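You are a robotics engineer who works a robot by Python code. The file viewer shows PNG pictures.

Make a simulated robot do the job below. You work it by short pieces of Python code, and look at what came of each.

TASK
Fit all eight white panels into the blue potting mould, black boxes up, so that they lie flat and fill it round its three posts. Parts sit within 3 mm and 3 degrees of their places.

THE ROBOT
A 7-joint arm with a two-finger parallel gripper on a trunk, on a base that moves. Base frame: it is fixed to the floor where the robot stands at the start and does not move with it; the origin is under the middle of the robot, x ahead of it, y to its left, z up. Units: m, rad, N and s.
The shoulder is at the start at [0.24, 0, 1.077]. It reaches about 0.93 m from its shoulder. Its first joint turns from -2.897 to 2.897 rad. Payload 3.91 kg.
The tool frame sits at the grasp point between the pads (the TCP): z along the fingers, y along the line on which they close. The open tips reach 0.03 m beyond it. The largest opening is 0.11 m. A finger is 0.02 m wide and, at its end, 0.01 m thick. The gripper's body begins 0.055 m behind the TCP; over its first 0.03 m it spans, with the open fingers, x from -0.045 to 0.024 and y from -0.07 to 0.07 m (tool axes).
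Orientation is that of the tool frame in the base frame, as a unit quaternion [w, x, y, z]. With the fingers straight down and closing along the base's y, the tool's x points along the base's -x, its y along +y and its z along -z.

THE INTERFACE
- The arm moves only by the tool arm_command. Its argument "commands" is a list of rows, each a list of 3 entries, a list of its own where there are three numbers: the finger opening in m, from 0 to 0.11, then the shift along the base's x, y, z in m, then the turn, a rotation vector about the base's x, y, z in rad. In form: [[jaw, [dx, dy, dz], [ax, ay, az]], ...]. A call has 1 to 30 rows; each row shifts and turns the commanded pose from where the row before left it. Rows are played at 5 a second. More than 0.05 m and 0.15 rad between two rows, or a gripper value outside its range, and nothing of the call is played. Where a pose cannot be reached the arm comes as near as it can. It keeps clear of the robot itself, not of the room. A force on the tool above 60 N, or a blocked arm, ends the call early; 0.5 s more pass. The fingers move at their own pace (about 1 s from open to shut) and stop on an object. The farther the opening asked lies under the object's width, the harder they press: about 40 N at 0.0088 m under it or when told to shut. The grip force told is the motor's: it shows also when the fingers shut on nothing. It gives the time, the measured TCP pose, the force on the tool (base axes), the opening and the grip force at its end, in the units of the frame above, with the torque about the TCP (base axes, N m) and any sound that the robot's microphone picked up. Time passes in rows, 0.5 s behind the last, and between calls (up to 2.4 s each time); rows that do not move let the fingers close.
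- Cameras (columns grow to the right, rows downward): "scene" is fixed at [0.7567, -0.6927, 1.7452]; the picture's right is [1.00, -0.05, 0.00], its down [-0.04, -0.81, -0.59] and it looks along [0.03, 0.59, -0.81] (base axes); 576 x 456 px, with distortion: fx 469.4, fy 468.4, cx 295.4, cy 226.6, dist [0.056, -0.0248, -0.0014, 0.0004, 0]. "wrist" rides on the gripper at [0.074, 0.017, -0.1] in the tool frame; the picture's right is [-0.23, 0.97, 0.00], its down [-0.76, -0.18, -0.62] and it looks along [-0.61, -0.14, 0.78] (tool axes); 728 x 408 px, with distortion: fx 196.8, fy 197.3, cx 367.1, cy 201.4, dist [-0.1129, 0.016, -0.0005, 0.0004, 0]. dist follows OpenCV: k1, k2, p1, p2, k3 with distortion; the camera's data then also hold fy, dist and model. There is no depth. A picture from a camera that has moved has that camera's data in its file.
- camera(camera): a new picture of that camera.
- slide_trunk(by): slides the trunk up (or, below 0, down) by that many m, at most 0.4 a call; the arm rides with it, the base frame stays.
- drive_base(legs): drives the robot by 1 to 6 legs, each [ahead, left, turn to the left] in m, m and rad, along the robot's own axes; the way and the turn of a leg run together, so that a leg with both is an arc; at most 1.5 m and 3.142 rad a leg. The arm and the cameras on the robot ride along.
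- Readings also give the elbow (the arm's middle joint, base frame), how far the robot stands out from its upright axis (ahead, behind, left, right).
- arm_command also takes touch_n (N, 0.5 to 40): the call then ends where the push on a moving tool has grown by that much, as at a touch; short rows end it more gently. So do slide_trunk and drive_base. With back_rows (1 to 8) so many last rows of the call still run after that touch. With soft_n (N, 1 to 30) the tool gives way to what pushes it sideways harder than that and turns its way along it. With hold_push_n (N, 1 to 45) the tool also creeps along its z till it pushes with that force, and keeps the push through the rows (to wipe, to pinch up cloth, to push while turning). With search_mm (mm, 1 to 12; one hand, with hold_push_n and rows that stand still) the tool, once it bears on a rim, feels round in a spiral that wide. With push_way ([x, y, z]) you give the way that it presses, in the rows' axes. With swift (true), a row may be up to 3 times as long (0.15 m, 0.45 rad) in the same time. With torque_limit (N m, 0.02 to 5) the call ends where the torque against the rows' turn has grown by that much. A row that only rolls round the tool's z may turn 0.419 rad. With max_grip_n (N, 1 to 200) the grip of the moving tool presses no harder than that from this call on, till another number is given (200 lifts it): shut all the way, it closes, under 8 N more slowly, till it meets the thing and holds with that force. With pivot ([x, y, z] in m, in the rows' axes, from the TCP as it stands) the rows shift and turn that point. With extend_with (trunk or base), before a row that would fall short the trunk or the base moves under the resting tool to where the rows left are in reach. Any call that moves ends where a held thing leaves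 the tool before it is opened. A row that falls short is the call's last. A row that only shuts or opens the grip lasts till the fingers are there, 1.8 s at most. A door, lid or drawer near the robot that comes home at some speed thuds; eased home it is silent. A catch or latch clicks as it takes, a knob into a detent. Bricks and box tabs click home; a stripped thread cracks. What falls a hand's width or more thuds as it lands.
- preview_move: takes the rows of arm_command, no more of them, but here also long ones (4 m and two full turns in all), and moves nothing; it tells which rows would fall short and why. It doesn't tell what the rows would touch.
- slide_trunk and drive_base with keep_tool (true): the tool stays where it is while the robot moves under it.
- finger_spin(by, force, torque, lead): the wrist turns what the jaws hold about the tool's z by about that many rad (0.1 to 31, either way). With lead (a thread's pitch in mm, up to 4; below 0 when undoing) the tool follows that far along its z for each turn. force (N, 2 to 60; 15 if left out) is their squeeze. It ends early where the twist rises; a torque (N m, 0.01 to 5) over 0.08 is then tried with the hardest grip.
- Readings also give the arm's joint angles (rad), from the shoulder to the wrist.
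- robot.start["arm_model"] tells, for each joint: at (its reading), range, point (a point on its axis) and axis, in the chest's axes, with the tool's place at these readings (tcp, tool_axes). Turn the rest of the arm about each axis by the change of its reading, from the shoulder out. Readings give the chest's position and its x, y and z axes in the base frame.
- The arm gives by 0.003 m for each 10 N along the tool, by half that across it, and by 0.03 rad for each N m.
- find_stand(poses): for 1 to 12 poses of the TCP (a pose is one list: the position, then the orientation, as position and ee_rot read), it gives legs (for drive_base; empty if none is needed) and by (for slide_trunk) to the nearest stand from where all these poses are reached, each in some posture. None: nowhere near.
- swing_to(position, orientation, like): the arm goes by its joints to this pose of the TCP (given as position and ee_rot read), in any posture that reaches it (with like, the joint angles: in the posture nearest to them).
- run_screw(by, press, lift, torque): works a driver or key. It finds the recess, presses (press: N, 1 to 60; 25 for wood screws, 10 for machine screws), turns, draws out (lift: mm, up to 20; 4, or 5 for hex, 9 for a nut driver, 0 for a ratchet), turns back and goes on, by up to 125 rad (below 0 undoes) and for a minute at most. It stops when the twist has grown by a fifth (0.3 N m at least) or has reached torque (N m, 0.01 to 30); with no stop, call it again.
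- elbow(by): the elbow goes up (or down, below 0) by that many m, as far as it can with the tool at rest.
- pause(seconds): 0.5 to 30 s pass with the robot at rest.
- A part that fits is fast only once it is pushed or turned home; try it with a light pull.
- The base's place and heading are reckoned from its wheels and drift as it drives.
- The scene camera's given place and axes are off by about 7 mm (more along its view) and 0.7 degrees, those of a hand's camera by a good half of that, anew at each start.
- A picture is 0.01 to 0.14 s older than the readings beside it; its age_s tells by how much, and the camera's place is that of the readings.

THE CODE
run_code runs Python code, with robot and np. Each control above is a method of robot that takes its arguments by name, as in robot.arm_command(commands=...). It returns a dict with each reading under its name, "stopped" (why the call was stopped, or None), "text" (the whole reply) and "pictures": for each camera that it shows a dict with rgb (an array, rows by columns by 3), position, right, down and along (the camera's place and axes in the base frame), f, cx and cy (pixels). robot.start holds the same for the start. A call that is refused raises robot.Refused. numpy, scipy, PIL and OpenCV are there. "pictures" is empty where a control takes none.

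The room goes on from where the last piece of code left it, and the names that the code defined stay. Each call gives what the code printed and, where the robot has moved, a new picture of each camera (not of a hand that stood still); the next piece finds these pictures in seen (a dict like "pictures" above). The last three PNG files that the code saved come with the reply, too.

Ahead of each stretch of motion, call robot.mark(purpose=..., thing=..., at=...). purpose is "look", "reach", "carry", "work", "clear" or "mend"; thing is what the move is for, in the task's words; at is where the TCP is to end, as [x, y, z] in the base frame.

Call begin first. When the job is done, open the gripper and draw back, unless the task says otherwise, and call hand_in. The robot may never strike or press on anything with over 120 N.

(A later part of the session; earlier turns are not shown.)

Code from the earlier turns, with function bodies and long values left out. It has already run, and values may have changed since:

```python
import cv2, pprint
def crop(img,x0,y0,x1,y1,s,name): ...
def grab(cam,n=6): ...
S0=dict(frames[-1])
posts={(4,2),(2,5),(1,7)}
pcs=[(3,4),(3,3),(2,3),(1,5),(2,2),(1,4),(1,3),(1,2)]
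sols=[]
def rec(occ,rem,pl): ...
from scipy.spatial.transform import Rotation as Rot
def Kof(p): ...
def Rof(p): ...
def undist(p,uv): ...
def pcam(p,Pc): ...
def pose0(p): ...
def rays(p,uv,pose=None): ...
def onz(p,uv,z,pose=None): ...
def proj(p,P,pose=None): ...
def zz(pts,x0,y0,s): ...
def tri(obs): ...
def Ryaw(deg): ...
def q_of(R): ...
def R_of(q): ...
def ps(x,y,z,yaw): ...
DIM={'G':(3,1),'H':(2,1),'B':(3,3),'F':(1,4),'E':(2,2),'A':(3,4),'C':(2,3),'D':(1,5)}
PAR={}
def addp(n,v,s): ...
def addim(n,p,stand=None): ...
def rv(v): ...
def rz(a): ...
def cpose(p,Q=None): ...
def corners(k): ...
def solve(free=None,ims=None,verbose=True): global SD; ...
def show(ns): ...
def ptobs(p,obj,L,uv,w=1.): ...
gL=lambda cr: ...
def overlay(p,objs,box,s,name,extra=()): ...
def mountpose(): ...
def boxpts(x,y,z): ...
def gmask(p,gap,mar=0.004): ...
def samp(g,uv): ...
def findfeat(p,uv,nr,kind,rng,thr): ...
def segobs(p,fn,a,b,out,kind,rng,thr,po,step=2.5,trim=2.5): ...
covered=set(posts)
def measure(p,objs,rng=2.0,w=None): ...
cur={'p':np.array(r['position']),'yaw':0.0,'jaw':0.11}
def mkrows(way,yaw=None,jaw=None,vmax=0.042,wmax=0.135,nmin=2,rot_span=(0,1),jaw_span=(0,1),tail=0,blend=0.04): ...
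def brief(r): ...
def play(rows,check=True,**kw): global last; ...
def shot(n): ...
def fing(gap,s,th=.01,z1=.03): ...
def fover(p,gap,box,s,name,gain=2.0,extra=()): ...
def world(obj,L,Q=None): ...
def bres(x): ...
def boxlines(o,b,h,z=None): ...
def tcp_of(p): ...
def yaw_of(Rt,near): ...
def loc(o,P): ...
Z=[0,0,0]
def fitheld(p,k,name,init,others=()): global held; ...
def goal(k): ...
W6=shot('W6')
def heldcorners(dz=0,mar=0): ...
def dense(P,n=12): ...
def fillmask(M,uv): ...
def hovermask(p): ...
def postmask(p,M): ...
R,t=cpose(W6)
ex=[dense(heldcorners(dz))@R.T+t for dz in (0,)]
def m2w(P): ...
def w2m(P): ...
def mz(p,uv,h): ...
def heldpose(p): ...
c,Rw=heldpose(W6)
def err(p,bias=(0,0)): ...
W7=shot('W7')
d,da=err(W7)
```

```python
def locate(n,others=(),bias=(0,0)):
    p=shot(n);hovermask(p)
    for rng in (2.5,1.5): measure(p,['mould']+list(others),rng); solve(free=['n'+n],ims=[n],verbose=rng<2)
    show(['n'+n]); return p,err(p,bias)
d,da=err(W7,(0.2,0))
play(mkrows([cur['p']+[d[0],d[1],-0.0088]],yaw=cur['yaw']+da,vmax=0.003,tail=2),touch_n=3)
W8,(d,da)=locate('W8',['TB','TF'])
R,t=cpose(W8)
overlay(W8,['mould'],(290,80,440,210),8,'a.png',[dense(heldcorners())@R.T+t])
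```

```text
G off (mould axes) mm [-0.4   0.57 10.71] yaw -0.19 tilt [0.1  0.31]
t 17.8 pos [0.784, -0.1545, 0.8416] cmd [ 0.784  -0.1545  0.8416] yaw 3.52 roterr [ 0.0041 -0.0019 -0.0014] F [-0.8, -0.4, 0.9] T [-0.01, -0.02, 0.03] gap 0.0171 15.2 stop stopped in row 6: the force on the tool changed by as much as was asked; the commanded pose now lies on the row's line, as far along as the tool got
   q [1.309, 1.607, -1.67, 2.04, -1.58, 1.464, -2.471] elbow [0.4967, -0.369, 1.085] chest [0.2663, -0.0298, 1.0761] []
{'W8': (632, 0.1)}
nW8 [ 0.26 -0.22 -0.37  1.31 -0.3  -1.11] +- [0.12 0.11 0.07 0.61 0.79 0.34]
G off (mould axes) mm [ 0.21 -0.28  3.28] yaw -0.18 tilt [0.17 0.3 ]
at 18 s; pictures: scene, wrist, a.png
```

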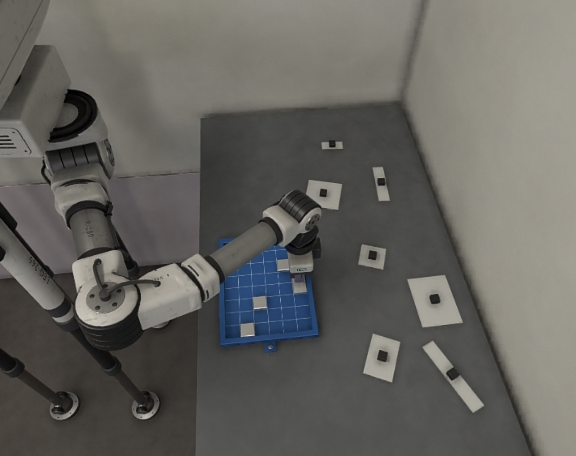

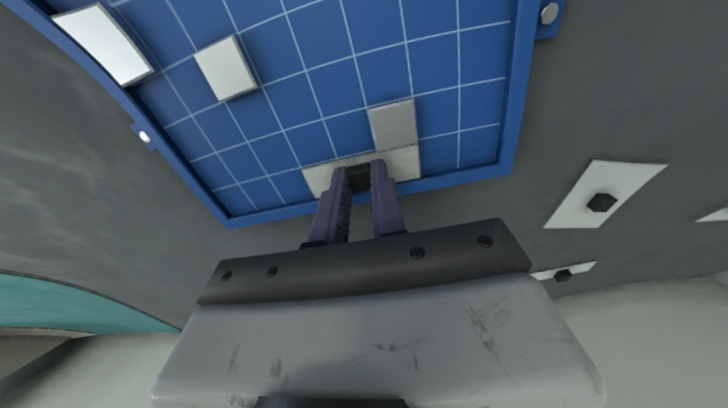

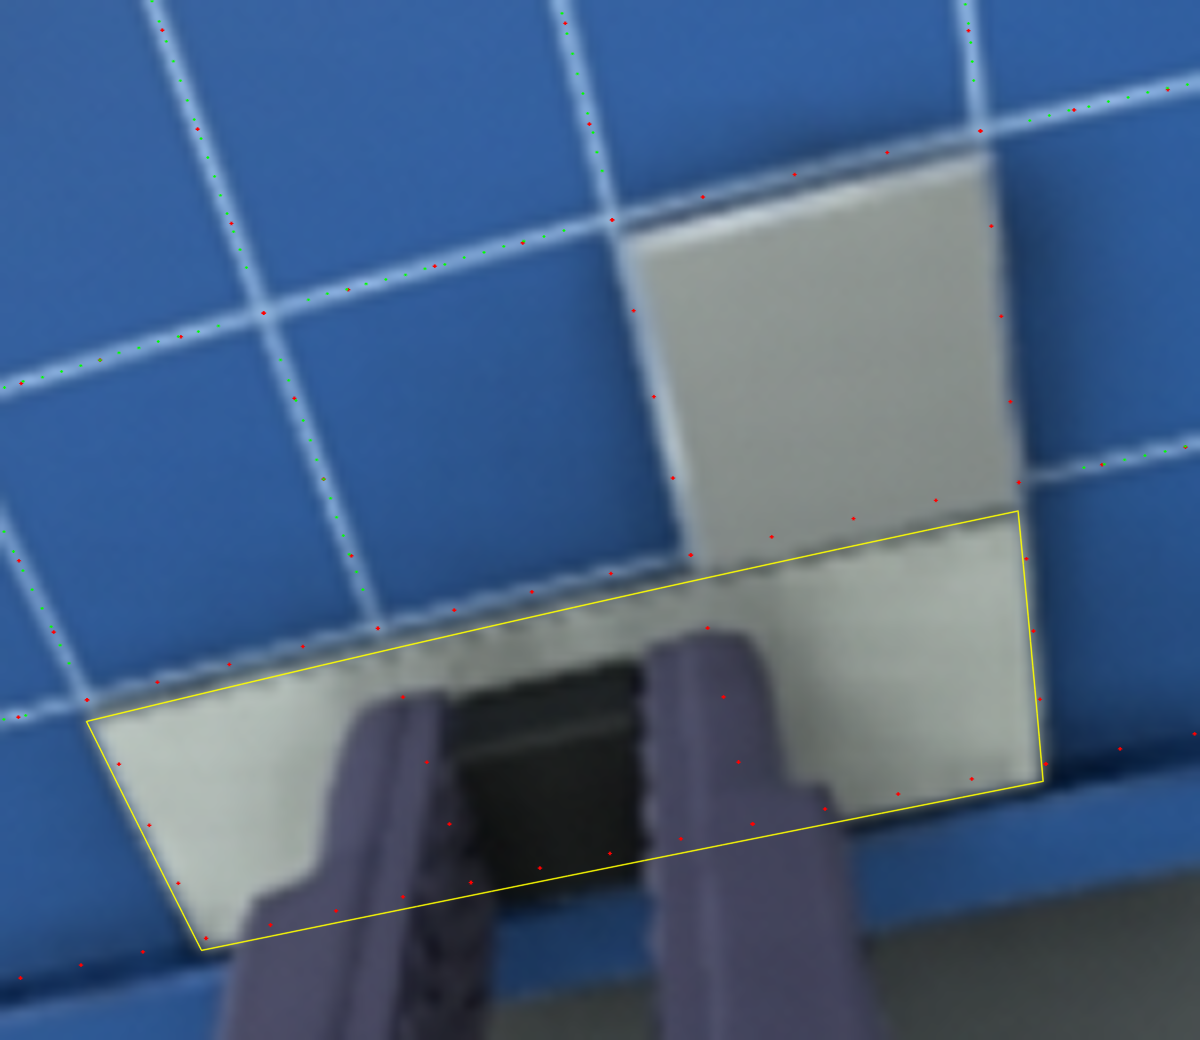

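```python
def cells_of(k):
    for pc,c,w,h in sols[0]:
        if 'ABCDEFGH'[pcs.index(pc)]==k: return {(c[0]+i,c[1]+j) for i in range(w) for j in range(h)}
NAME={k:'white panel %dx%d'%tuple(sorted(DIM[k])) for k in DIM}
placed={}
def fl(v): return [float(x) for x in v]
def release(p,jaw=0.027):
    k=held['k']; c,Rw=heldpose(p); placed[k]=(c,Rw); covered.update(cells_of(k))
    robot.mark(purpose='clear',thing=NAME[k],at=fl(cur['p']+[0,0,0.04]))
    play([[jaw,Z,Z]],check=False)
def reach(k,yaw,z=0.858,top=0.89,name=None):
    g=PAR[name or 'T'+k]; a=cur['p'].copy()
    robot.mark(purpose='reach',thing=NAME[k],at=[float(g[0]),float(g[1]),0.834])
    play(mkrows([[a[0],a[1],top],[g[0],g[1],top],[g[0],g[1],z]],yaw=yaw,jaw=0.034,rot_span=(.15,.9),jaw_span=(.3,.32)))
release(W8); reach('E',np.degrees(PAR['TE'][2])-0.6)
W9=shot('W9')
overlay(W9,['mould']+['T'+k for k in 'EBACDFH'],(0,0,728,300),2,'a.png')
```

```text
t 18.5 pos [0.784, -0.1544, 0.8417] cmd [ 0.784  -0.1545  0.8416] yaw 3.52 roterr [ 0.0041 -0.0019 -0.0014] F [-0.3, 0.1, -0.3] T [0.03, 0.01, 0.01] gap 0.0273 0.1 stop None
   q [1.309, 1.607, -1.67, 2.04, -1.58, 1.464, -2.47] elbow [0.4967, -0.369, 1.085] chest [0.2663, -0.0298, 1.0761] ['mean force: [-0.07, -0.07, -0.07]']
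t 20.6 pos [0.9598, -0.1055, 0.8585] cmd [ 0.9605 -0.1046  0.858 ] yaw -15.89 roterr [0.0085 0.0029 0.0004] F [-0.1, -0.7, -0.1] T [0.01, -0.06, 0.02] gap 0.034 0.1 stop None
   q [0.82, 1.613, -1.655, 1.384, -1.506, 1.496, -2.302] elbow [0.6399, -0.2684, 1.0871] chest [0.2664, -0.0298, 1.0761] []
code8:87: RuntimeWarning: invalid value encountered in cast
  po=cpose(p); f=lambda uv:np.round(((uv-[x0,y0]+.5)*s-.5)*16).astype(np.int32)
at 21 s; pictures: scene, wrist, a.png
```

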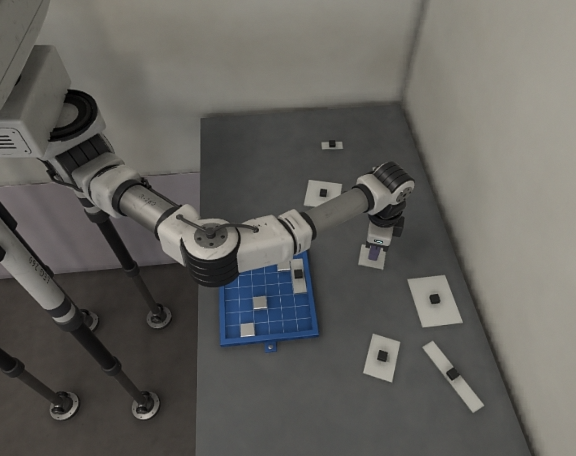

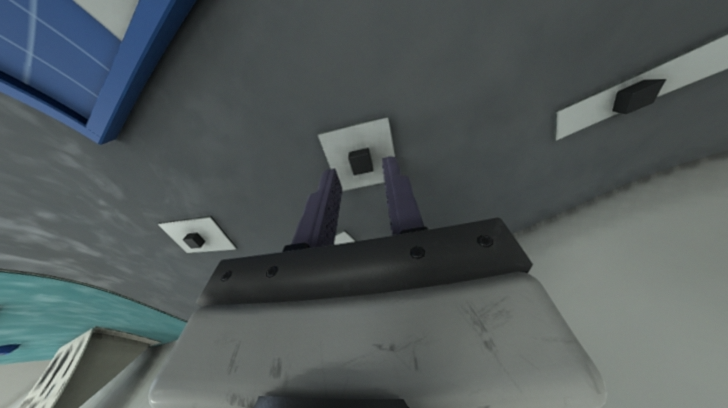

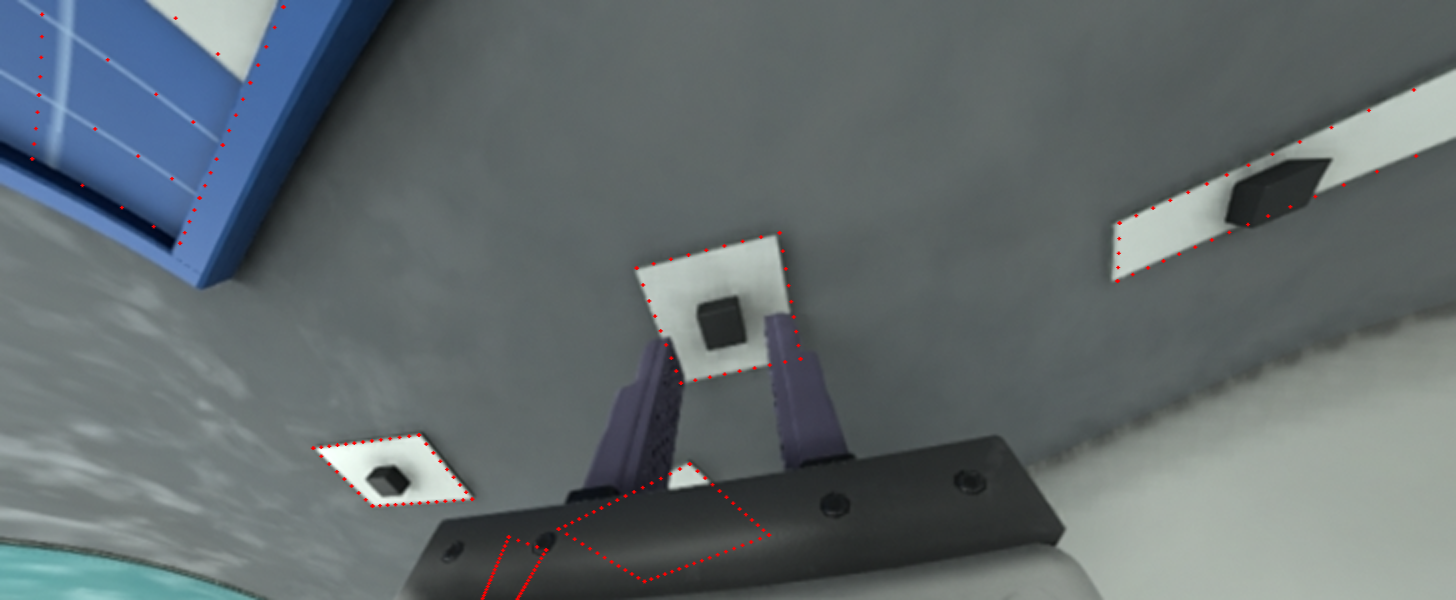

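```python
def aim(p,k,others=(),name=None):
    name=name or 'T'+k; p['mask']=gmask(p,0.034,0.003)
    for rng in (3,1.5): measure(p,[name]+list(others),rng); solve(verbose=False)
    show(['zp','pitch','gap','dzf',name,'n'+p['name']])
    Rt,tt=tcp_of(p); g=PAR[name]
    d=np.array([g[0],g[1],PAR['zp'][0]+0.032])-tt
    da=(np.degrees(g[2])-0.6-yaw_of(Rt,cur['yaw'])+45)%90-45
    print('move',d*1000,da); return d,da
def grasp(d,da):
    assert np.hypot(*d[:2])<0.006 and abs(da)<5
    play(mkrows([cur['p']+d],yaw=cur['yaw']+da,vmax=0.012)+[[j,Z,Z] for j in (0.027,0.021,0.017,0.0125)])
d,da=aim(W9,'E',['TF','TC']); grasp(d,da)
W10=shot('W10')
fitheld(W10,'E','TE2',PAR['TE'],['TF','TC'])
overlay(W10,['TE2'],(270,110,460,240),6,'a.png')
```

```text
zp [801.05] +- [0.78]
pitch [29.97] +- [0.04]
gap [1.41] +- [0.07]
dzf [5.57] +- [0.2]
TE [ 960.71 -105.57 -267.28] +- [0.42 0.38 3.23]
nW9 [-0.44  0.33  1.11  0.64 -2.01 -0.31] +- [0.32 0.33 0.24 0.95 1.48 1.17]
move [ -0.1273  -0.1691 -25.9833] -0.14235369654092977
t 23.4 pos [0.9589, -0.1055, 0.8333] cmd [ 0.9604 -0.1048  0.832 ] yaw -16.03 roterr [-0.0023 -0.0017  0.0009] F [-0.2, -0.1, 2.8] T [-0.03, -0.03, -0.02] gap 0.0171 15.5 stop None
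   q [0.817, 1.583, -1.684, 1.388, -1.539, 1.461, -2.295] elbow [0.6405, -0.2686, 1.0753] chest [0.2661, -0.0299, 1.0762] ['mean force: [-0.17, -0.32, 2.74]']
{'W10': (131, 0.1)}
in tool [ 0.0294 -0.2265 32.2802] [-179.9472   -0.1096 -179.8547]
at 23 s; pictures: scene, wrist, a.png
```

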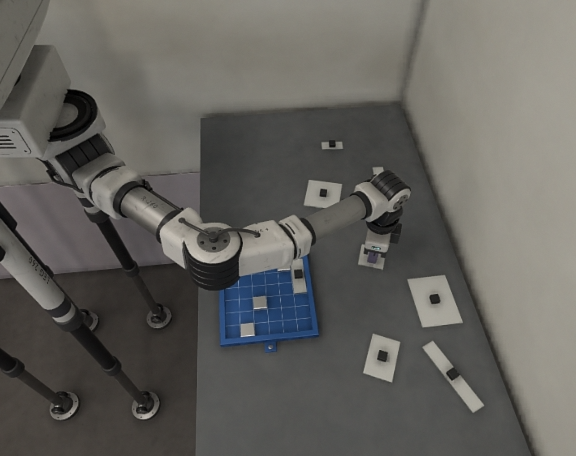

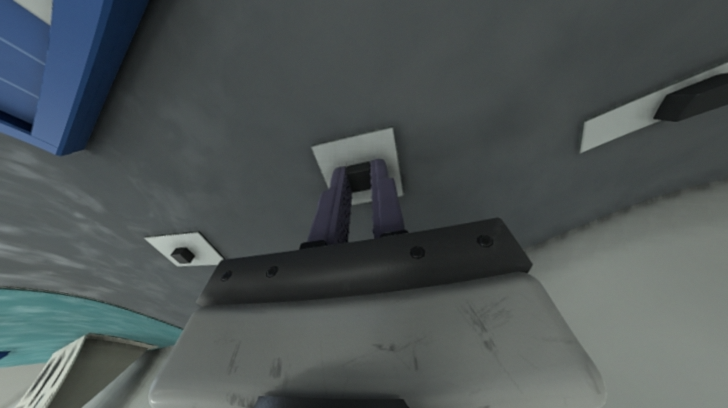

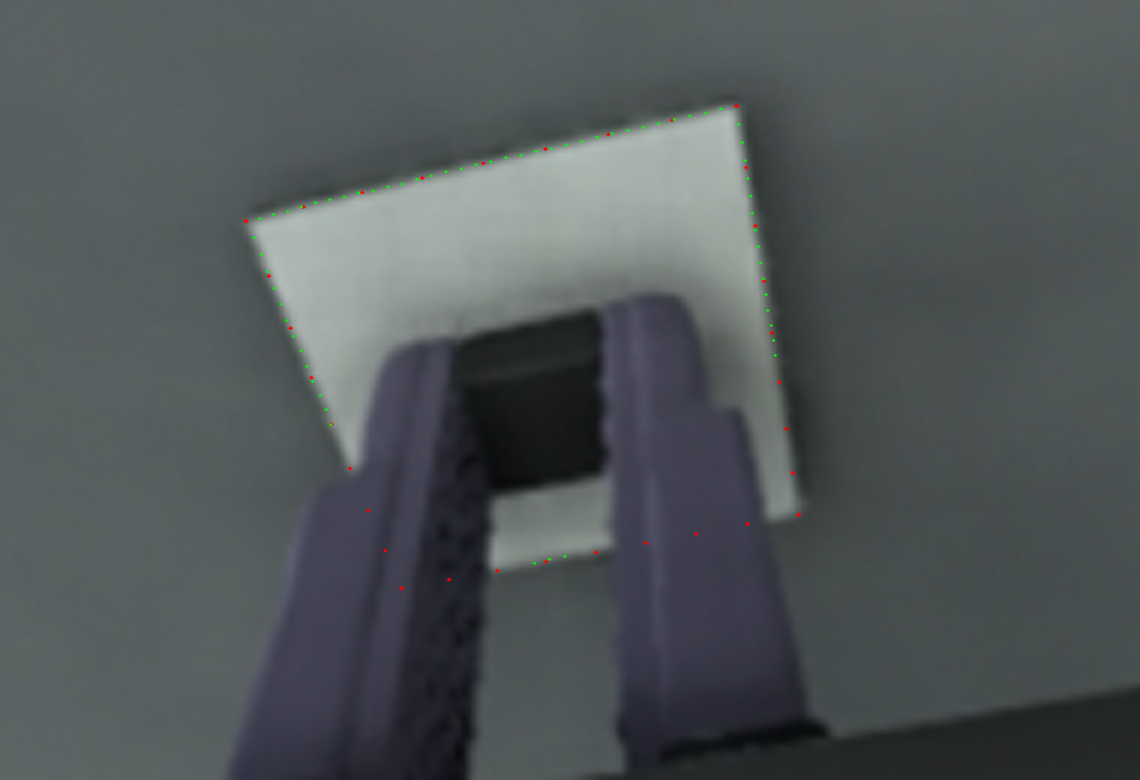

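```python
def carry(yawnear,top=0.89,h=0.0115,bias=(0,0),via=()):
    k=held['k']; g=goal(k)+rz(PAR['mould'][2])@np.r_[bias,0]/1000; Rm,tm=mountpose(); ct=Rm@held['t']+tm
    Rw=Ryaw(yawnear).as_matrix()@Rm@held['R']; a=np.degrees(np.arctan2(Rw[1,0],Rw[0,0])-PAR['mould'][2])
    yaw=yawnear-((a+45)%90-45); tg=g+[0,0,h]-Ryaw(yaw).as_matrix()@ct; a=cur['p'].copy()
    robot.mark(purpose='carry',thing=NAME[k],at=fl(tg-[0,0,h-0.003]))
    play(mkrows([[a[0],a[1],top]]+[[v[0],v[1],top] for v in via]+[[tg[0],tg[1],top],tg],yaw=yaw,rot_span=(.12,.85),tail=1))
carry(4,bias=(.2,.3))
W11,(d,da)=locate('W11',['TB'],(.2,.3))
def view(p,box=(230,30,530,230),s=4,objs=['mould']):
    R,t=cpose(p); overlay(p,objs,box,s,'a.png',[dense(heldcorners())@R.T+t])
view(W11)
```

```text
t 25.6 pos [0.7641, -0.081, 0.85] cmd [ 0.7639 -0.0809  0.8504] yaw 4.08 roterr [ 0.0058  0.0062 -0.0011] F [-0.2, 0.0, -0.5] T [0.02, 0.01, 0.0] gap 0.0171 15.1 stop None
   q [1.21, 1.632, -1.658, 2.159, -1.56, 1.459, -2.262] elbow [0.5266, -0.356, 1.0934] chest [0.2667, -0.0296, 1.0741] []
{'W11': (604, 0.09)}
nW11 [-0.82 -0.37  0.18  0.43  1.18 -0.3 ] +- [0.15 0.1  0.1  0.48 0.99 0.29]
E off (mould axes) mm [-0.29 -1.16 11.06] yaw -0.14 tilt [0.48 0.35]
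at 26 s; pictures: scene, wrist, a.png
```

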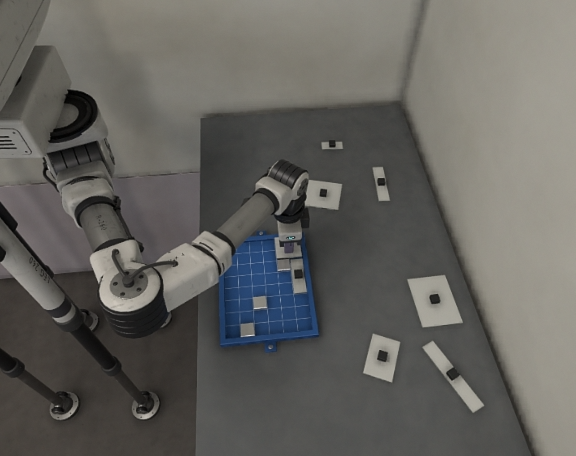

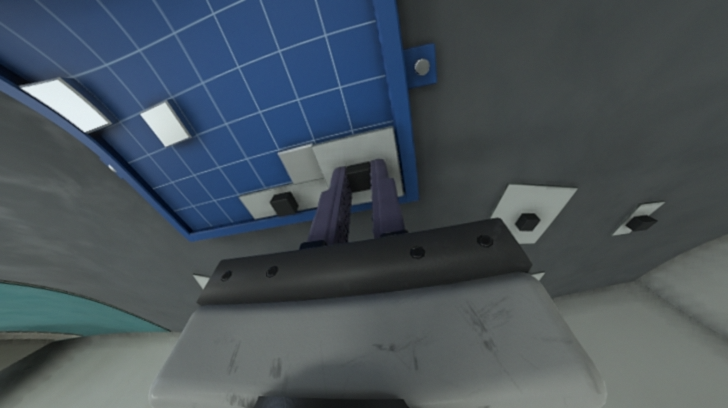

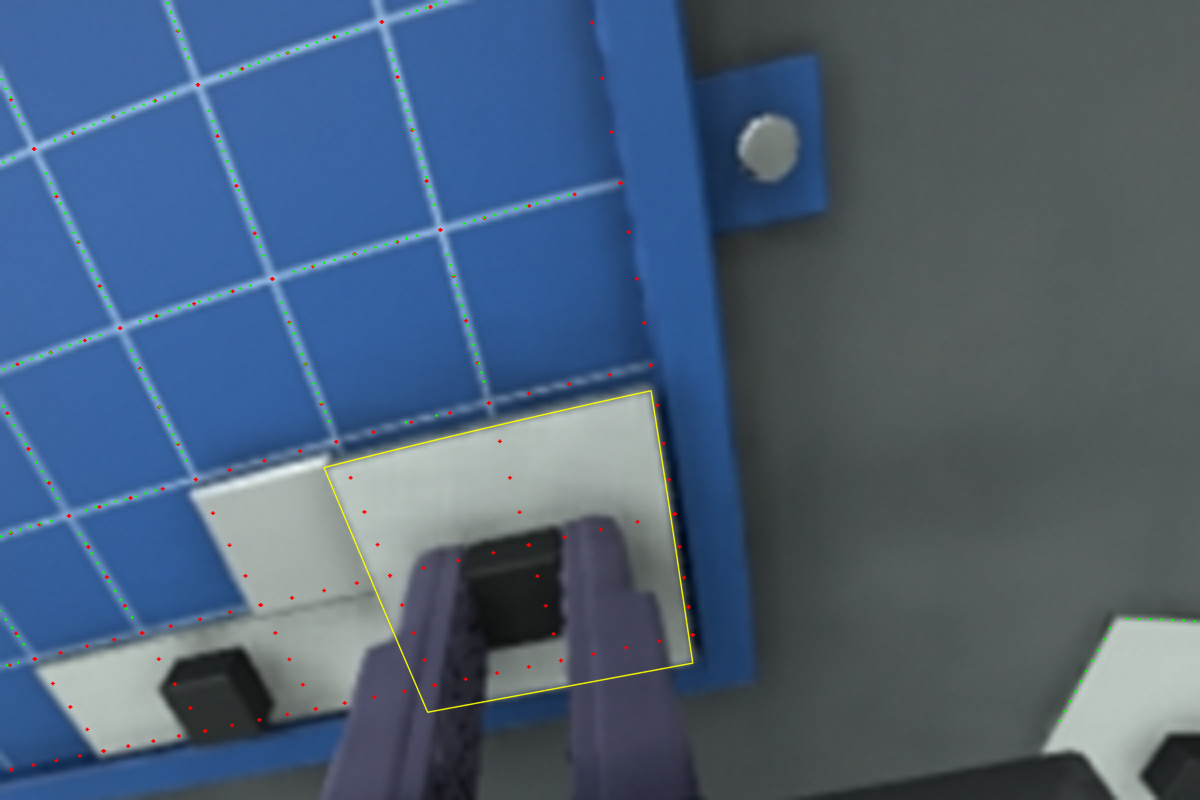

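```python
def topz(p): return w2m(heldpose(p)[0])[0,2]
def trim(d,da,dz=-0.0012):
    play([[cur['jaw'],[float(d[0]),float(d[1]),dz],[0,0,float(np.radians(da))]],[cur['jaw'],Z,Z]],touch_n=4)
def seat(p,d,da):
    h=topz(p)-0.0022; n=int(np.ceil((h-0.001)/0.0025))
    rows=[[cur['jaw'],[float(d[0]),float(d[1]),-0.001],[0,0,float(np.radians(da))]]]+[[cur['jaw'],[0,0,float(-(h-0.001)/n)],Z]]*n+[[cur['jaw'],Z,Z]]*2
    play(rows,touch_n=3)
trim(d,da)
W12,(d,da)=locate('W12',['TB'],(.2,.3))
if np.hypot(*d[:2])<0.0007:
    seat(W12,d*.8,da*.7); W13,(d,da)=locate('W13',['TB']); view(W13)
```

```text
t 26.3 pos [0.7636, -0.0805, 0.8492] cmd [ 0.7641 -0.0797  0.8492] yaw 4.22 roterr [ 0.0059  0.0042 -0.0036] F [0.2, 0.4, -1.1] T [0.0, 0.05, 0.01] gap 0.0171 15.2 stop None
   q [1.204, 1.63, -1.662, 2.161, -1.564, 1.457, -2.257] elbow [0.5245, -0.3513, 1.0926] chest [0.2666, -0.0295, 1.0741] []
{'W12': (608, 0.1)}
nW12 [-0.89 -0.53  0.49  1.1   1.48  0.76] +- [0.15 0.1  0.1  0.48 0.98 0.29]
E off (mould axes) mm [0.13 0.41 9.88] yaw -0.17 tilt [0.32 0.33]
t 27.7 pos [0.7631, -0.0803, 0.8429] cmd [ 0.764  -0.0801  0.8415] yaw 4.34 roterr [0.0099 0.0024 0.0003] F [-0.2, -1.0, 0.3] T [0.01, -0.02, -0.03] gap 0.0171 15.4 stop None
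   q [1.204, 1.623, -1.677, 2.159, -1.58, 1.449, -2.265] elbow [0.5291, -0.353, 1.0885] chest [0.2666, -0.0295, 1.0741] ['mean force: [-0.13, -0.16, -0.3]']
{'W13': (592, 0.1)}
nW13 [-0.8  -0.62  0.34  1.68  1.31  0.57] +- [0.14 0.1  0.1  0.45 0.97 0.29]
E off (mould axes) mm [0.36 0.28 2.81] yaw 0.34 tilt [0.33 0.34]
at 28 s; pictures: scene, wrist, a.png
```

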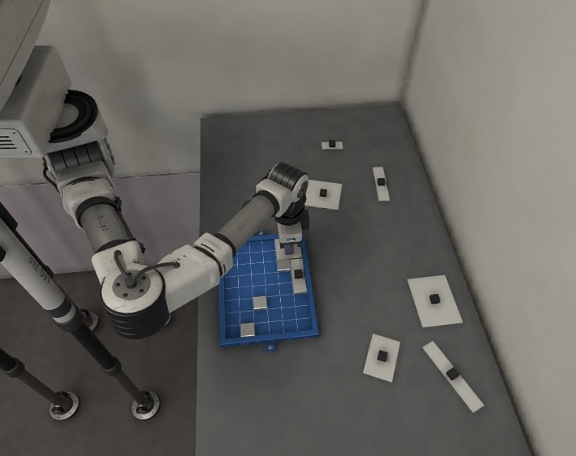

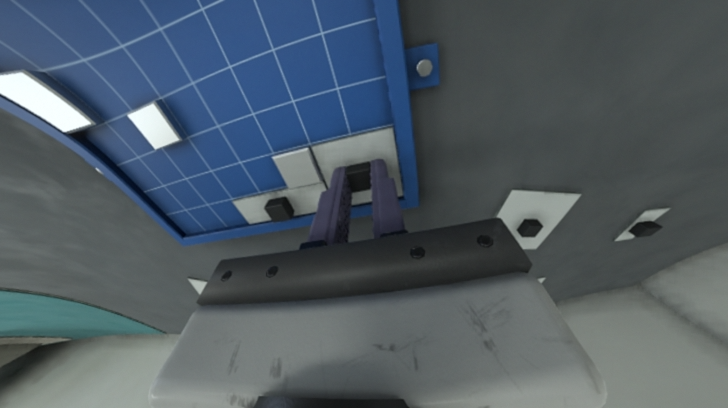

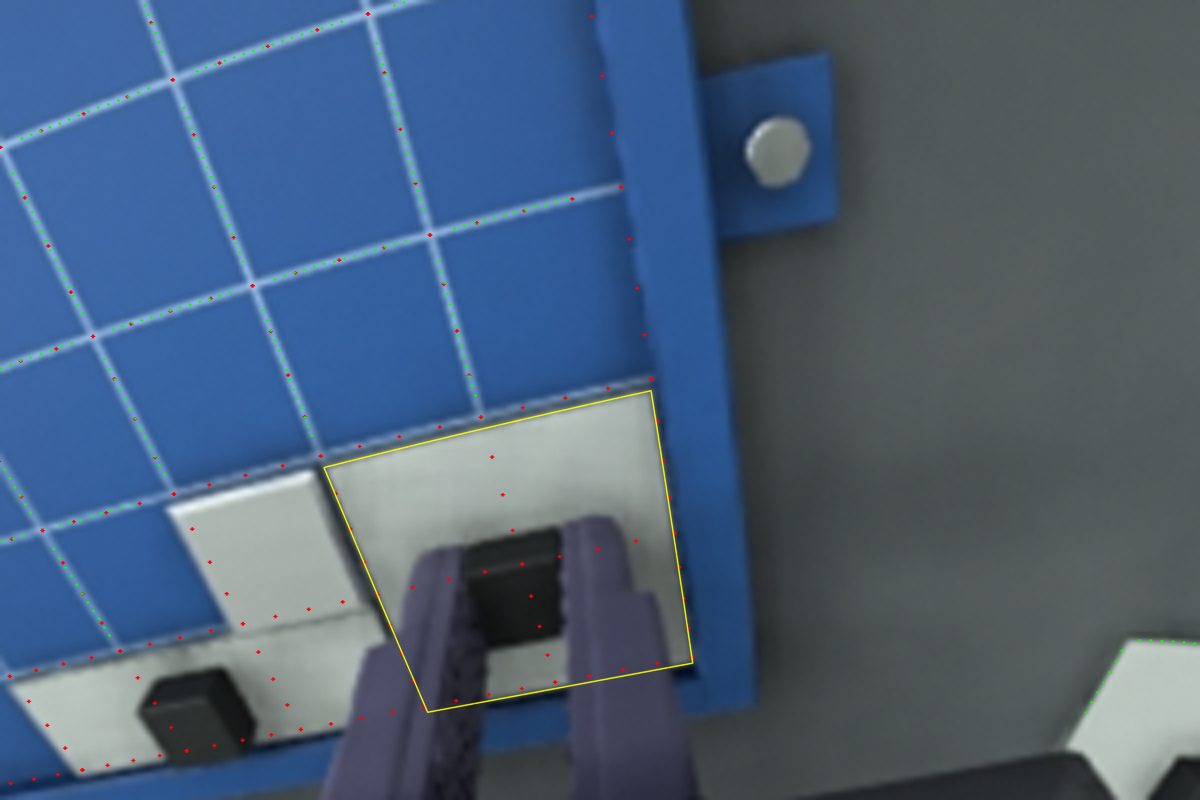

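```python
release(W13); reach('B',np.degrees(PAR['TB'][2])-0.3)
W14=shot('W14')
def aim(p,k,others=(),name=None,h=0.0328):
    name=name or 'T'+k; p['mask']=gmask(p,0.034,0.003)
    for rng in (3,1.5): measure(p,[name]+list(others),rng); solve(verbose=False)
    show(['zp','pitch','gap','dzf',name,'n'+p['name']]); print([(o[0],len(o[1])) for o in p['obs']])
    Rt,tt=tcp_of(p); g=PAR[name]
    d=np.array([g[0],g[1],PAR['zp'][0]+h])-tt
    da=(np.degrees(g[2])-0.3-yaw_of(Rt,cur['yaw'])+45)%90-45
    print('move',d*1000,da); return d,da
d,da=aim(W14,'B',['TF','TH'])
overlay(W14,['TB','TF','TH','TC'],(0,0,728,300),2,'a.png')
```

```text
t 28.5 pos [0.7631, -0.0803, 0.843] cmd [ 0.764  -0.0801  0.8415] yaw 4.34 roterr [0.0099 0.0024 0.0003] F [0.1, -0.2, -0.9] T [0.03, 0.02, -0.02] gap 0.0272 0.1 stop None
   q [1.204, 1.623, -1.676, 2.159, -1.58, 1.449, -2.267] elbow [0.5291, -0.353, 1.0885] chest [0.2666, -0.0295, 1.0741] ['mean force: [-0.06, -0.17, -0.18]']
t 30.8 pos [0.8583, 0.0884, 0.858] cmd [0.859  0.0891 0.858 ] yaw -12.02 roterr [ 0.0078 -0.0028 -0.0007] F [0.1, 0.0, 0.6] T [0.03, -0.02, -0.01] gap 0.0343 0.1 stop None
   q [0.658, 1.634, -1.655, 1.789, -1.524, 1.47, -1.803] elbow [0.6722, -0.222, 1.0961] chest [0.267, -0.0304, 1.0767] []
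zp [801.49] +- [0.76]
pitch [29.96] +- [0.03]
gap [1.47] +- [0.06]
dzf [5.21] +- [0.17]
TB [ 859.     89.08 -206.16] +- [0.28 0.26 1.38]
nW14 [-0.15  0.24 -0.49  0.7  -0.5   1.28] +- [0.25 0.26 0.2  1.02 1.31 0.98]
[('TB', 101), ('TH', 62)]
move [ -0.2522   1.1561 -24.1227] -0.03186387411400915
at 31 s; pictures: scene, wrist, a.png
```

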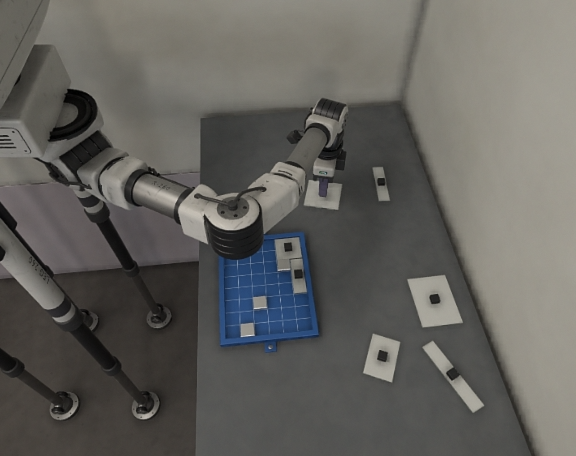

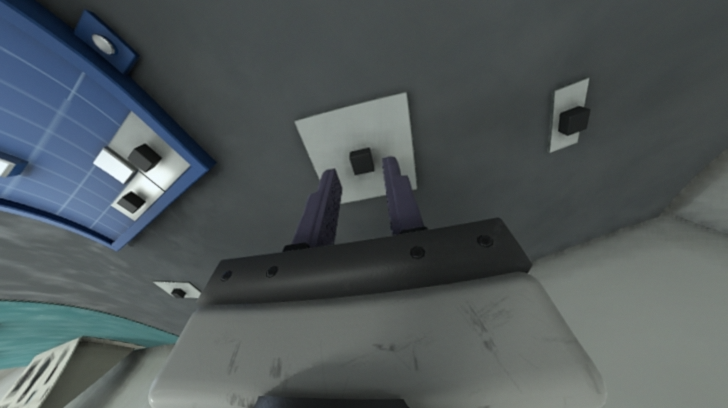

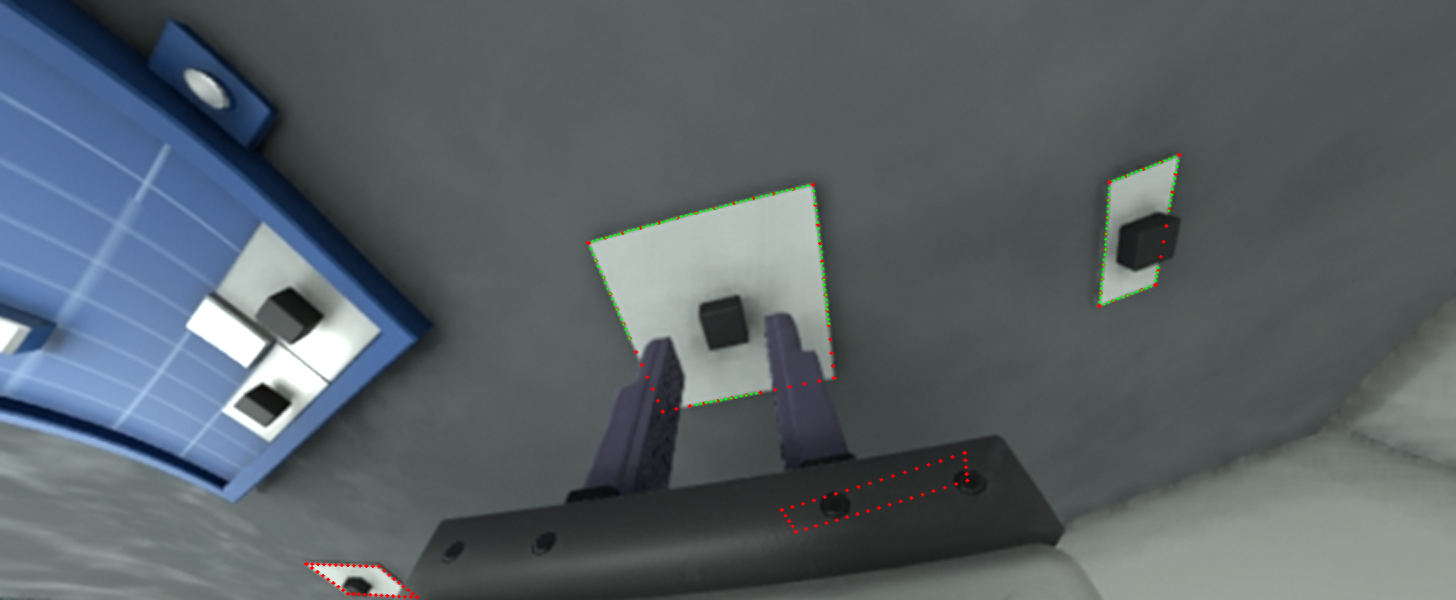

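```python
def holding(): return 0.0155<last['finger_gap']<0.0185 and last['grasp_force']>8
grasp(d,da); assert holding()
W15=shot('W15'); fitheld(W15,'B','TB2',PAR['TB'],['TH','TC'])
carry(4,bias=(.2,-.3)); assert holding()
W16,(d,da)=locate('W16',[],(.2,-.3)); view(W16)
```

```text
t 33.4 pos [0.8582, 0.0901, 0.8356] cmd [0.8588 0.0902 0.8339] yaw -12.05 roterr [ 0.0077 -0.0028 -0.0001] F [0.2, 0.0, -0.2] T [-0.01, 0.03, -0.01] gap 0.0172 15.6 stop None
   q [0.649, 1.604, -1.693, 1.784, -1.562, 1.438, -1.799] elbow [0.6732, -0.222, 1.0816] chest [0.267, -0.0304, 1.0767] ['mean force: [0.07, -0.19, 0.08]']
{'W15': (223, 0.1)}
in tool [-0.1565  0.0647 32.4043] [-179.903    -0.0529 -179.589 ]
t 36.4 pos [0.7611, -0.2475, 0.8505] cmd [ 0.7607 -0.2469  0.8506] yaw 4.02 roterr [ 0.0059  0.0022 -0.0061] F [-0.3, -0.3, -1.5] T [0.01, -0.01, -0.02] gap 0.0172 15.5 stop None
   q [1.501, 1.616, -1.655, 1.991, -1.557, 1.477, -2.721] elbow [0.4273, -0.3863, 1.0901] chest [0.267, -0.0305, 1.0764] []
{'W16': (331, 0.09)}
nW16 [ 0.37 -0.4  -0.19  0.17 -1.67 -0.59] +- [0.22 0.18 0.14 1.16 1.48 0.6 ]
B off (mould axes) mm [-0.18 -0.93 11.39] yaw -0.14 tilt [ 0.16 -0.13]
at 36 s; pictures: scene, wrist, a.png
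```

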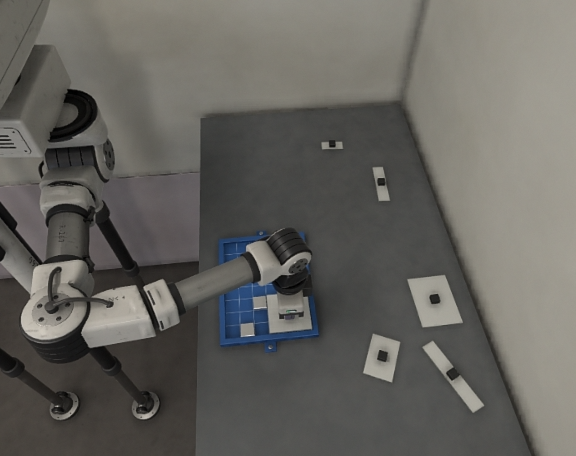

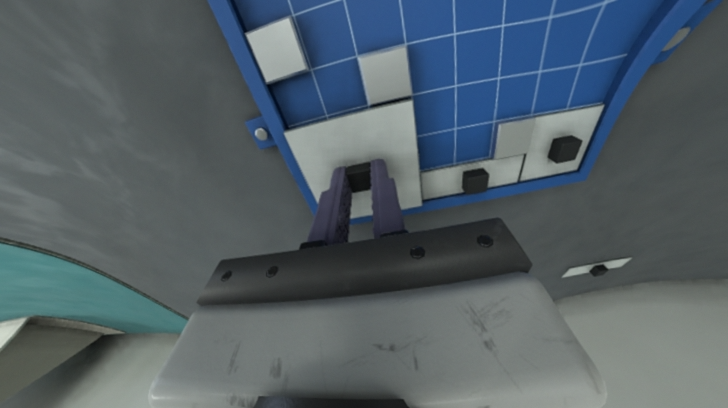

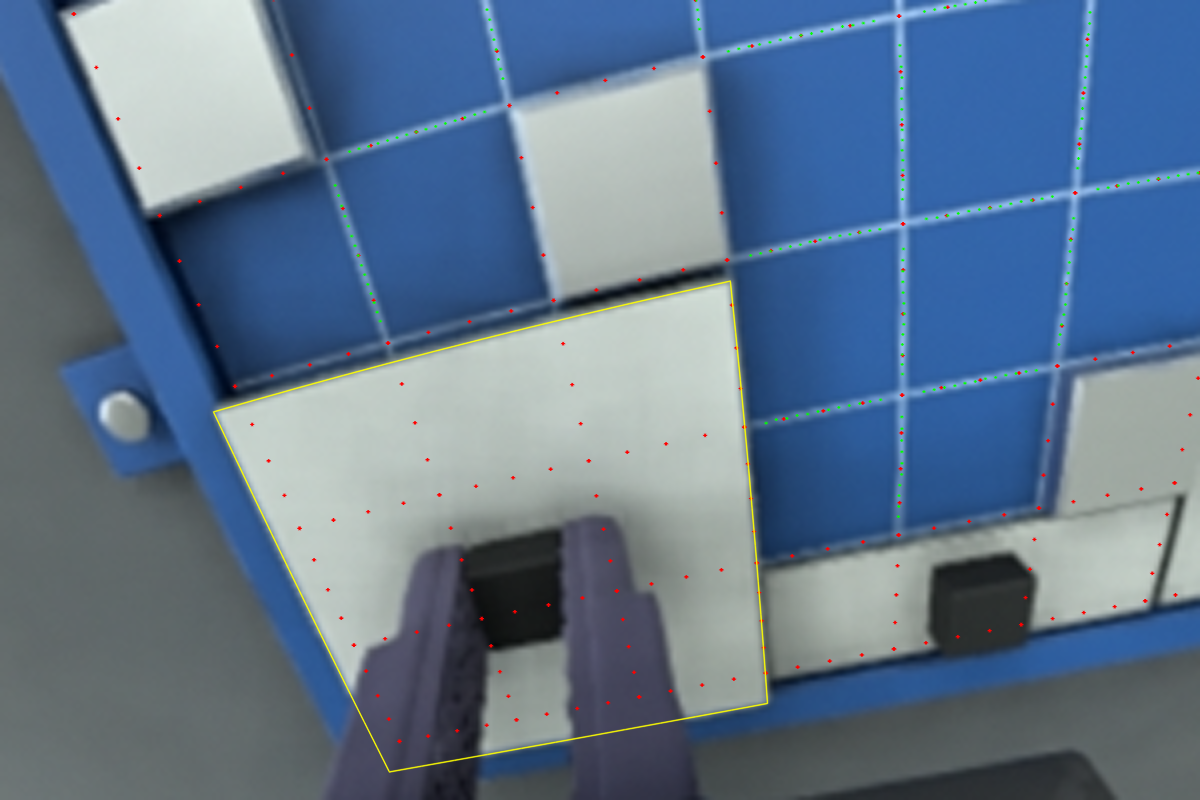

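```python
trim(d*.85,da*.7)
W17,(d,da)=locate('W17',[],(.2,-.3))
if np.hypot(*d[:2])<0.0007:
    seat(W17,d*.8,da*.5); W18,(d,da)=locate('W18'); view(W18)
```

```text
t 37.0 pos [0.7597, -0.2472, 0.8494] cmd [ 0.7608 -0.2461  0.8494] yaw 4.12 roterr [ 0.0039  0.0021 -0.0018] F [-0.2, 0.1, -0.3] T [0.0, 0.0, 0.03] gap 0.0172 15.6 stop None
   q [1.497, 1.614, -1.656, 1.991, -1.56, 1.475, -2.717] elbow [0.4255, -0.3857, 1.0872] chest [0.267, -0.0304, 1.0764] []
{'W17': (333, 0.07)}
nW17 [ 1.06 -0.75  0.26 -0.51 -3.78 -3.14] +- [0.22 0.18 0.14 1.16 1.48 0.6 ]
B off (mould axes) mm [ 0.24  0.16 10.1 ] yaw -0.14 tilt [ 0.04 -0.14]
t 38.4 pos [0.7603, -0.2467, 0.8416] cmd [ 0.7606 -0.2462  0.8415] yaw 4.19 roterr [ 0.0039  0.0021 -0.003 ] F [-0.2, -0.7, 0.2] T [-0.01, -0.04, 0.02] gap 0.0172 15.7 stop None
   q [1.497, 1.606, -1.67, 1.99, -1.574, 1.464, -2.717] elbow [0.4293, -0.3861, 1.0834] chest [0.2669, -0.0304, 1.0764] ['mean force: [-0.09, -0.08, -0.04]']
{'W18': (342, 0.1)}
nW18 [-0.11 -0.06 -0.17  0.53  0.47 -0.73] +- [0.21 0.16 0.14 1.13 1.48 0.58]
B off (mould axes) mm [ 0.65 -0.43  2.73] yaw -0.13 tilt [ 0.13 -0.09]
at 38 s; pictures: scene, wrist, a.png
```

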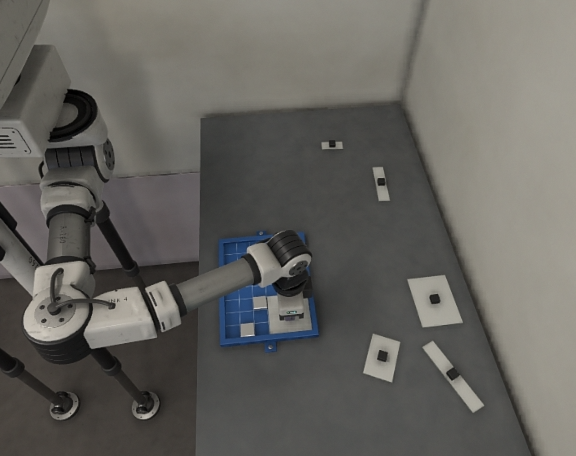

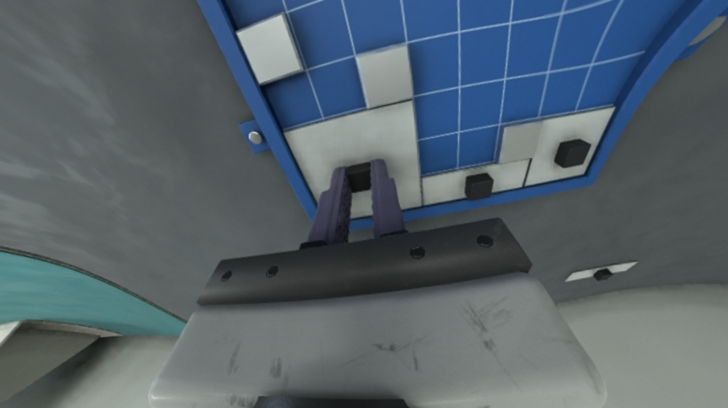

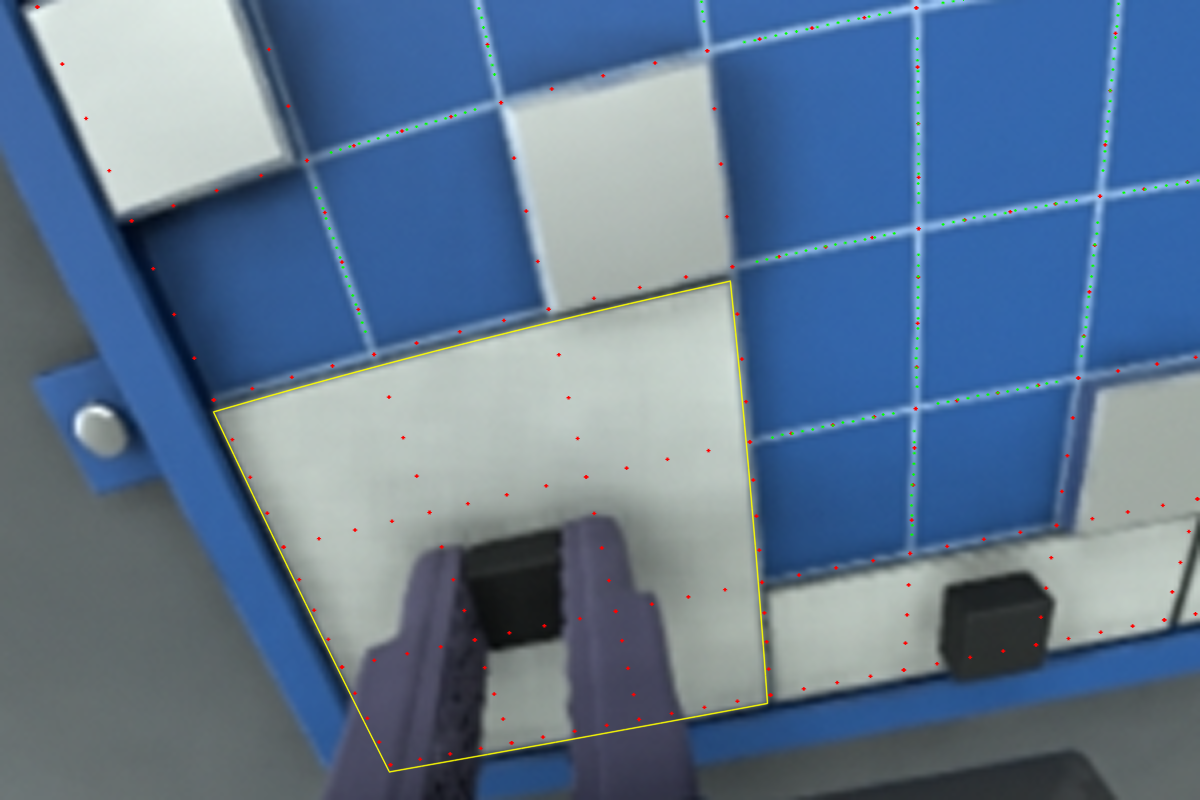

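```python
release(W18); reach('H',np.degrees(PAR['TH'][2])-90.2)
W19=shot('W19')
d,da=aim(W19,'H',['TF'])
overlay(W19,['TF','TH'],(0,0,728,300),2,'a.png')
```

```text
t 39.2 pos [0.7602, -0.2467, 0.8416] cmd [ 0.7606 -0.2462  0.8415] yaw 4.19 roterr [ 0.004   0.0001 -0.001 ] F [0.7, 0.0, 1.3] T [-0.02, 0.0, -0.01] gap 0.0271 0.0 stop None
   q [1.497, 1.606, -1.67, 1.991, -1.574, 1.464, -2.723] elbow [0.4281, -0.3866, 1.0865] chest [0.267, -0.0304, 1.0764] ['mean force: [-0.32, 0.38, -0.11]']
t 43.5 pos [0.8966, 0.2655, 0.8584] cmd [0.8968 0.2678 0.858 ] yaw -89.83 roterr [ 0.0071 -0.0042 -0.0002] F [-0.2, 0.0, -0.1] T [0.0, 0.0, -0.02] gap 0.0343 0.0 stop None
   q [0.159, 1.656, -1.712, 1.353, -1.459, 1.447, -0.391] elbow [0.7285, -0.0523, 1.101] chest [0.267, -0.0305, 1.0765] []
zp [801.51] +- [0.76]
pitch [29.96] +- [0.03]
gap [1.5] +- [0.05]
dzf [5.18] +- [0.16]
TH [896.96 267.95   5.21] +- [0.28 0.26 1.57]
nW19 [-0.   -0.54 -0.08 -1.63  0.63  0.32] +- [0.3  0.28 0.29 1.51 1.47 1.33]
[('TH', 33), ('TF', 11)]
move [ -0.1185   1.3231 -23.6216] -0.2119290434685297
at 43 s; pictures: scene, wrist, a.png
```

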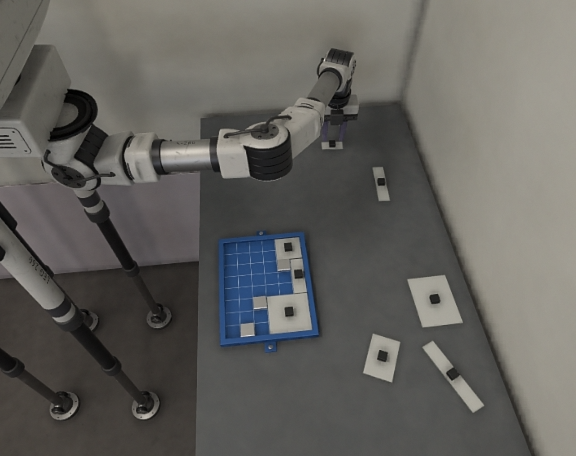

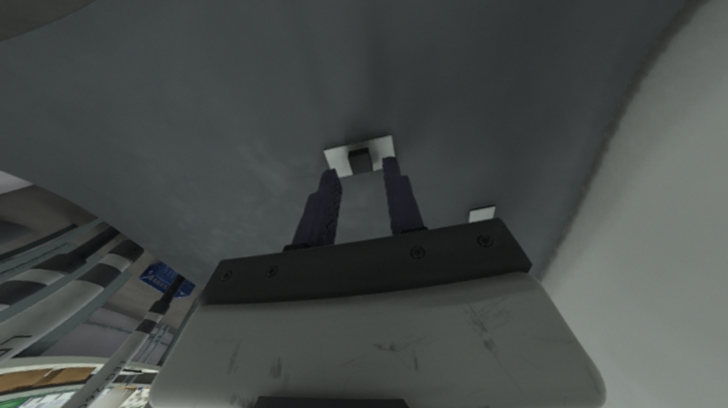

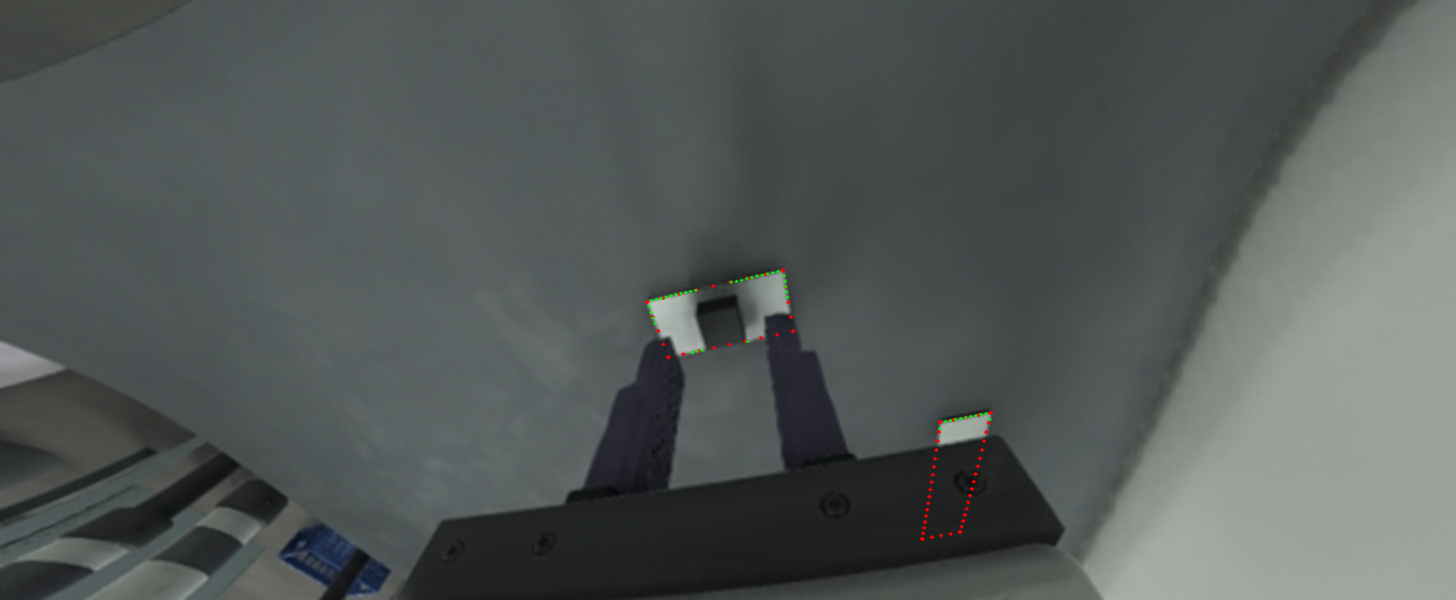

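```python
grasp(d,da); assert holding()
W20=shot('W20'); fitheld(W20,'H','TH2',PAR['TH'],[])
overlay(W20,['TH2'],(290,120,440,220),7,'b.png')
carry(4,bias=(.3,0)); assert holding()
W21,(d,da)=locate('W21',[],(.3,0)); view(W21)
```

```text
t 46.1 pos [0.8975, 0.2692, 0.8345] cmd [0.8967 0.2691 0.8344] yaw -90.04 roterr [ 0.0057 -0.0057  0.0049] F [0.6, 0.2, 0.5] T [-0.01, 0.01, 0.01] gap 0.0174 15.8 stop None
   q [0.15, 1.625, -1.737, 1.344, -1.484, 1.415, -0.391] elbow [0.728, -0.0489, 1.0917] chest [0.267, -0.0304, 1.0765] ['mean force: [-0.11, 0.24, 0.09]']
{'W20': (27, 0.02)}
in tool [-0.6895  0.2064 32.8101] [ -89.9412    0.2073 -179.7752]
t 50.3 pos [0.7015, -0.2666, 0.85] cmd [ 0.7013 -0.2657  0.851 ] yaw 4.02 roterr [0.008  0.0003 0.0019] F [0.2, -0.3, 0.1] T [0.02, 0.01, 0.01] gap 0.0174 15.5 stop None
   q [1.679, 1.614, -1.649, 2.129, -1.569, 1.478, -2.765] elbow [0.3631, -0.3916, 1.0858] chest [0.2673, -0.0287, 1.0757] []
{'W21': (456, 0.1)}
nW21 [-0.02  0.81 -0.52  0.19  1.26  0.15] +- [0.21 0.17 0.2  1.15 1.24 0.73]
H off (mould axes) mm [ 0.64 -0.04 11.34] yaw 0.1 tilt [-0.11  0.14]
at 50 s; pictures: scene, wrist, b.png, a.png
```

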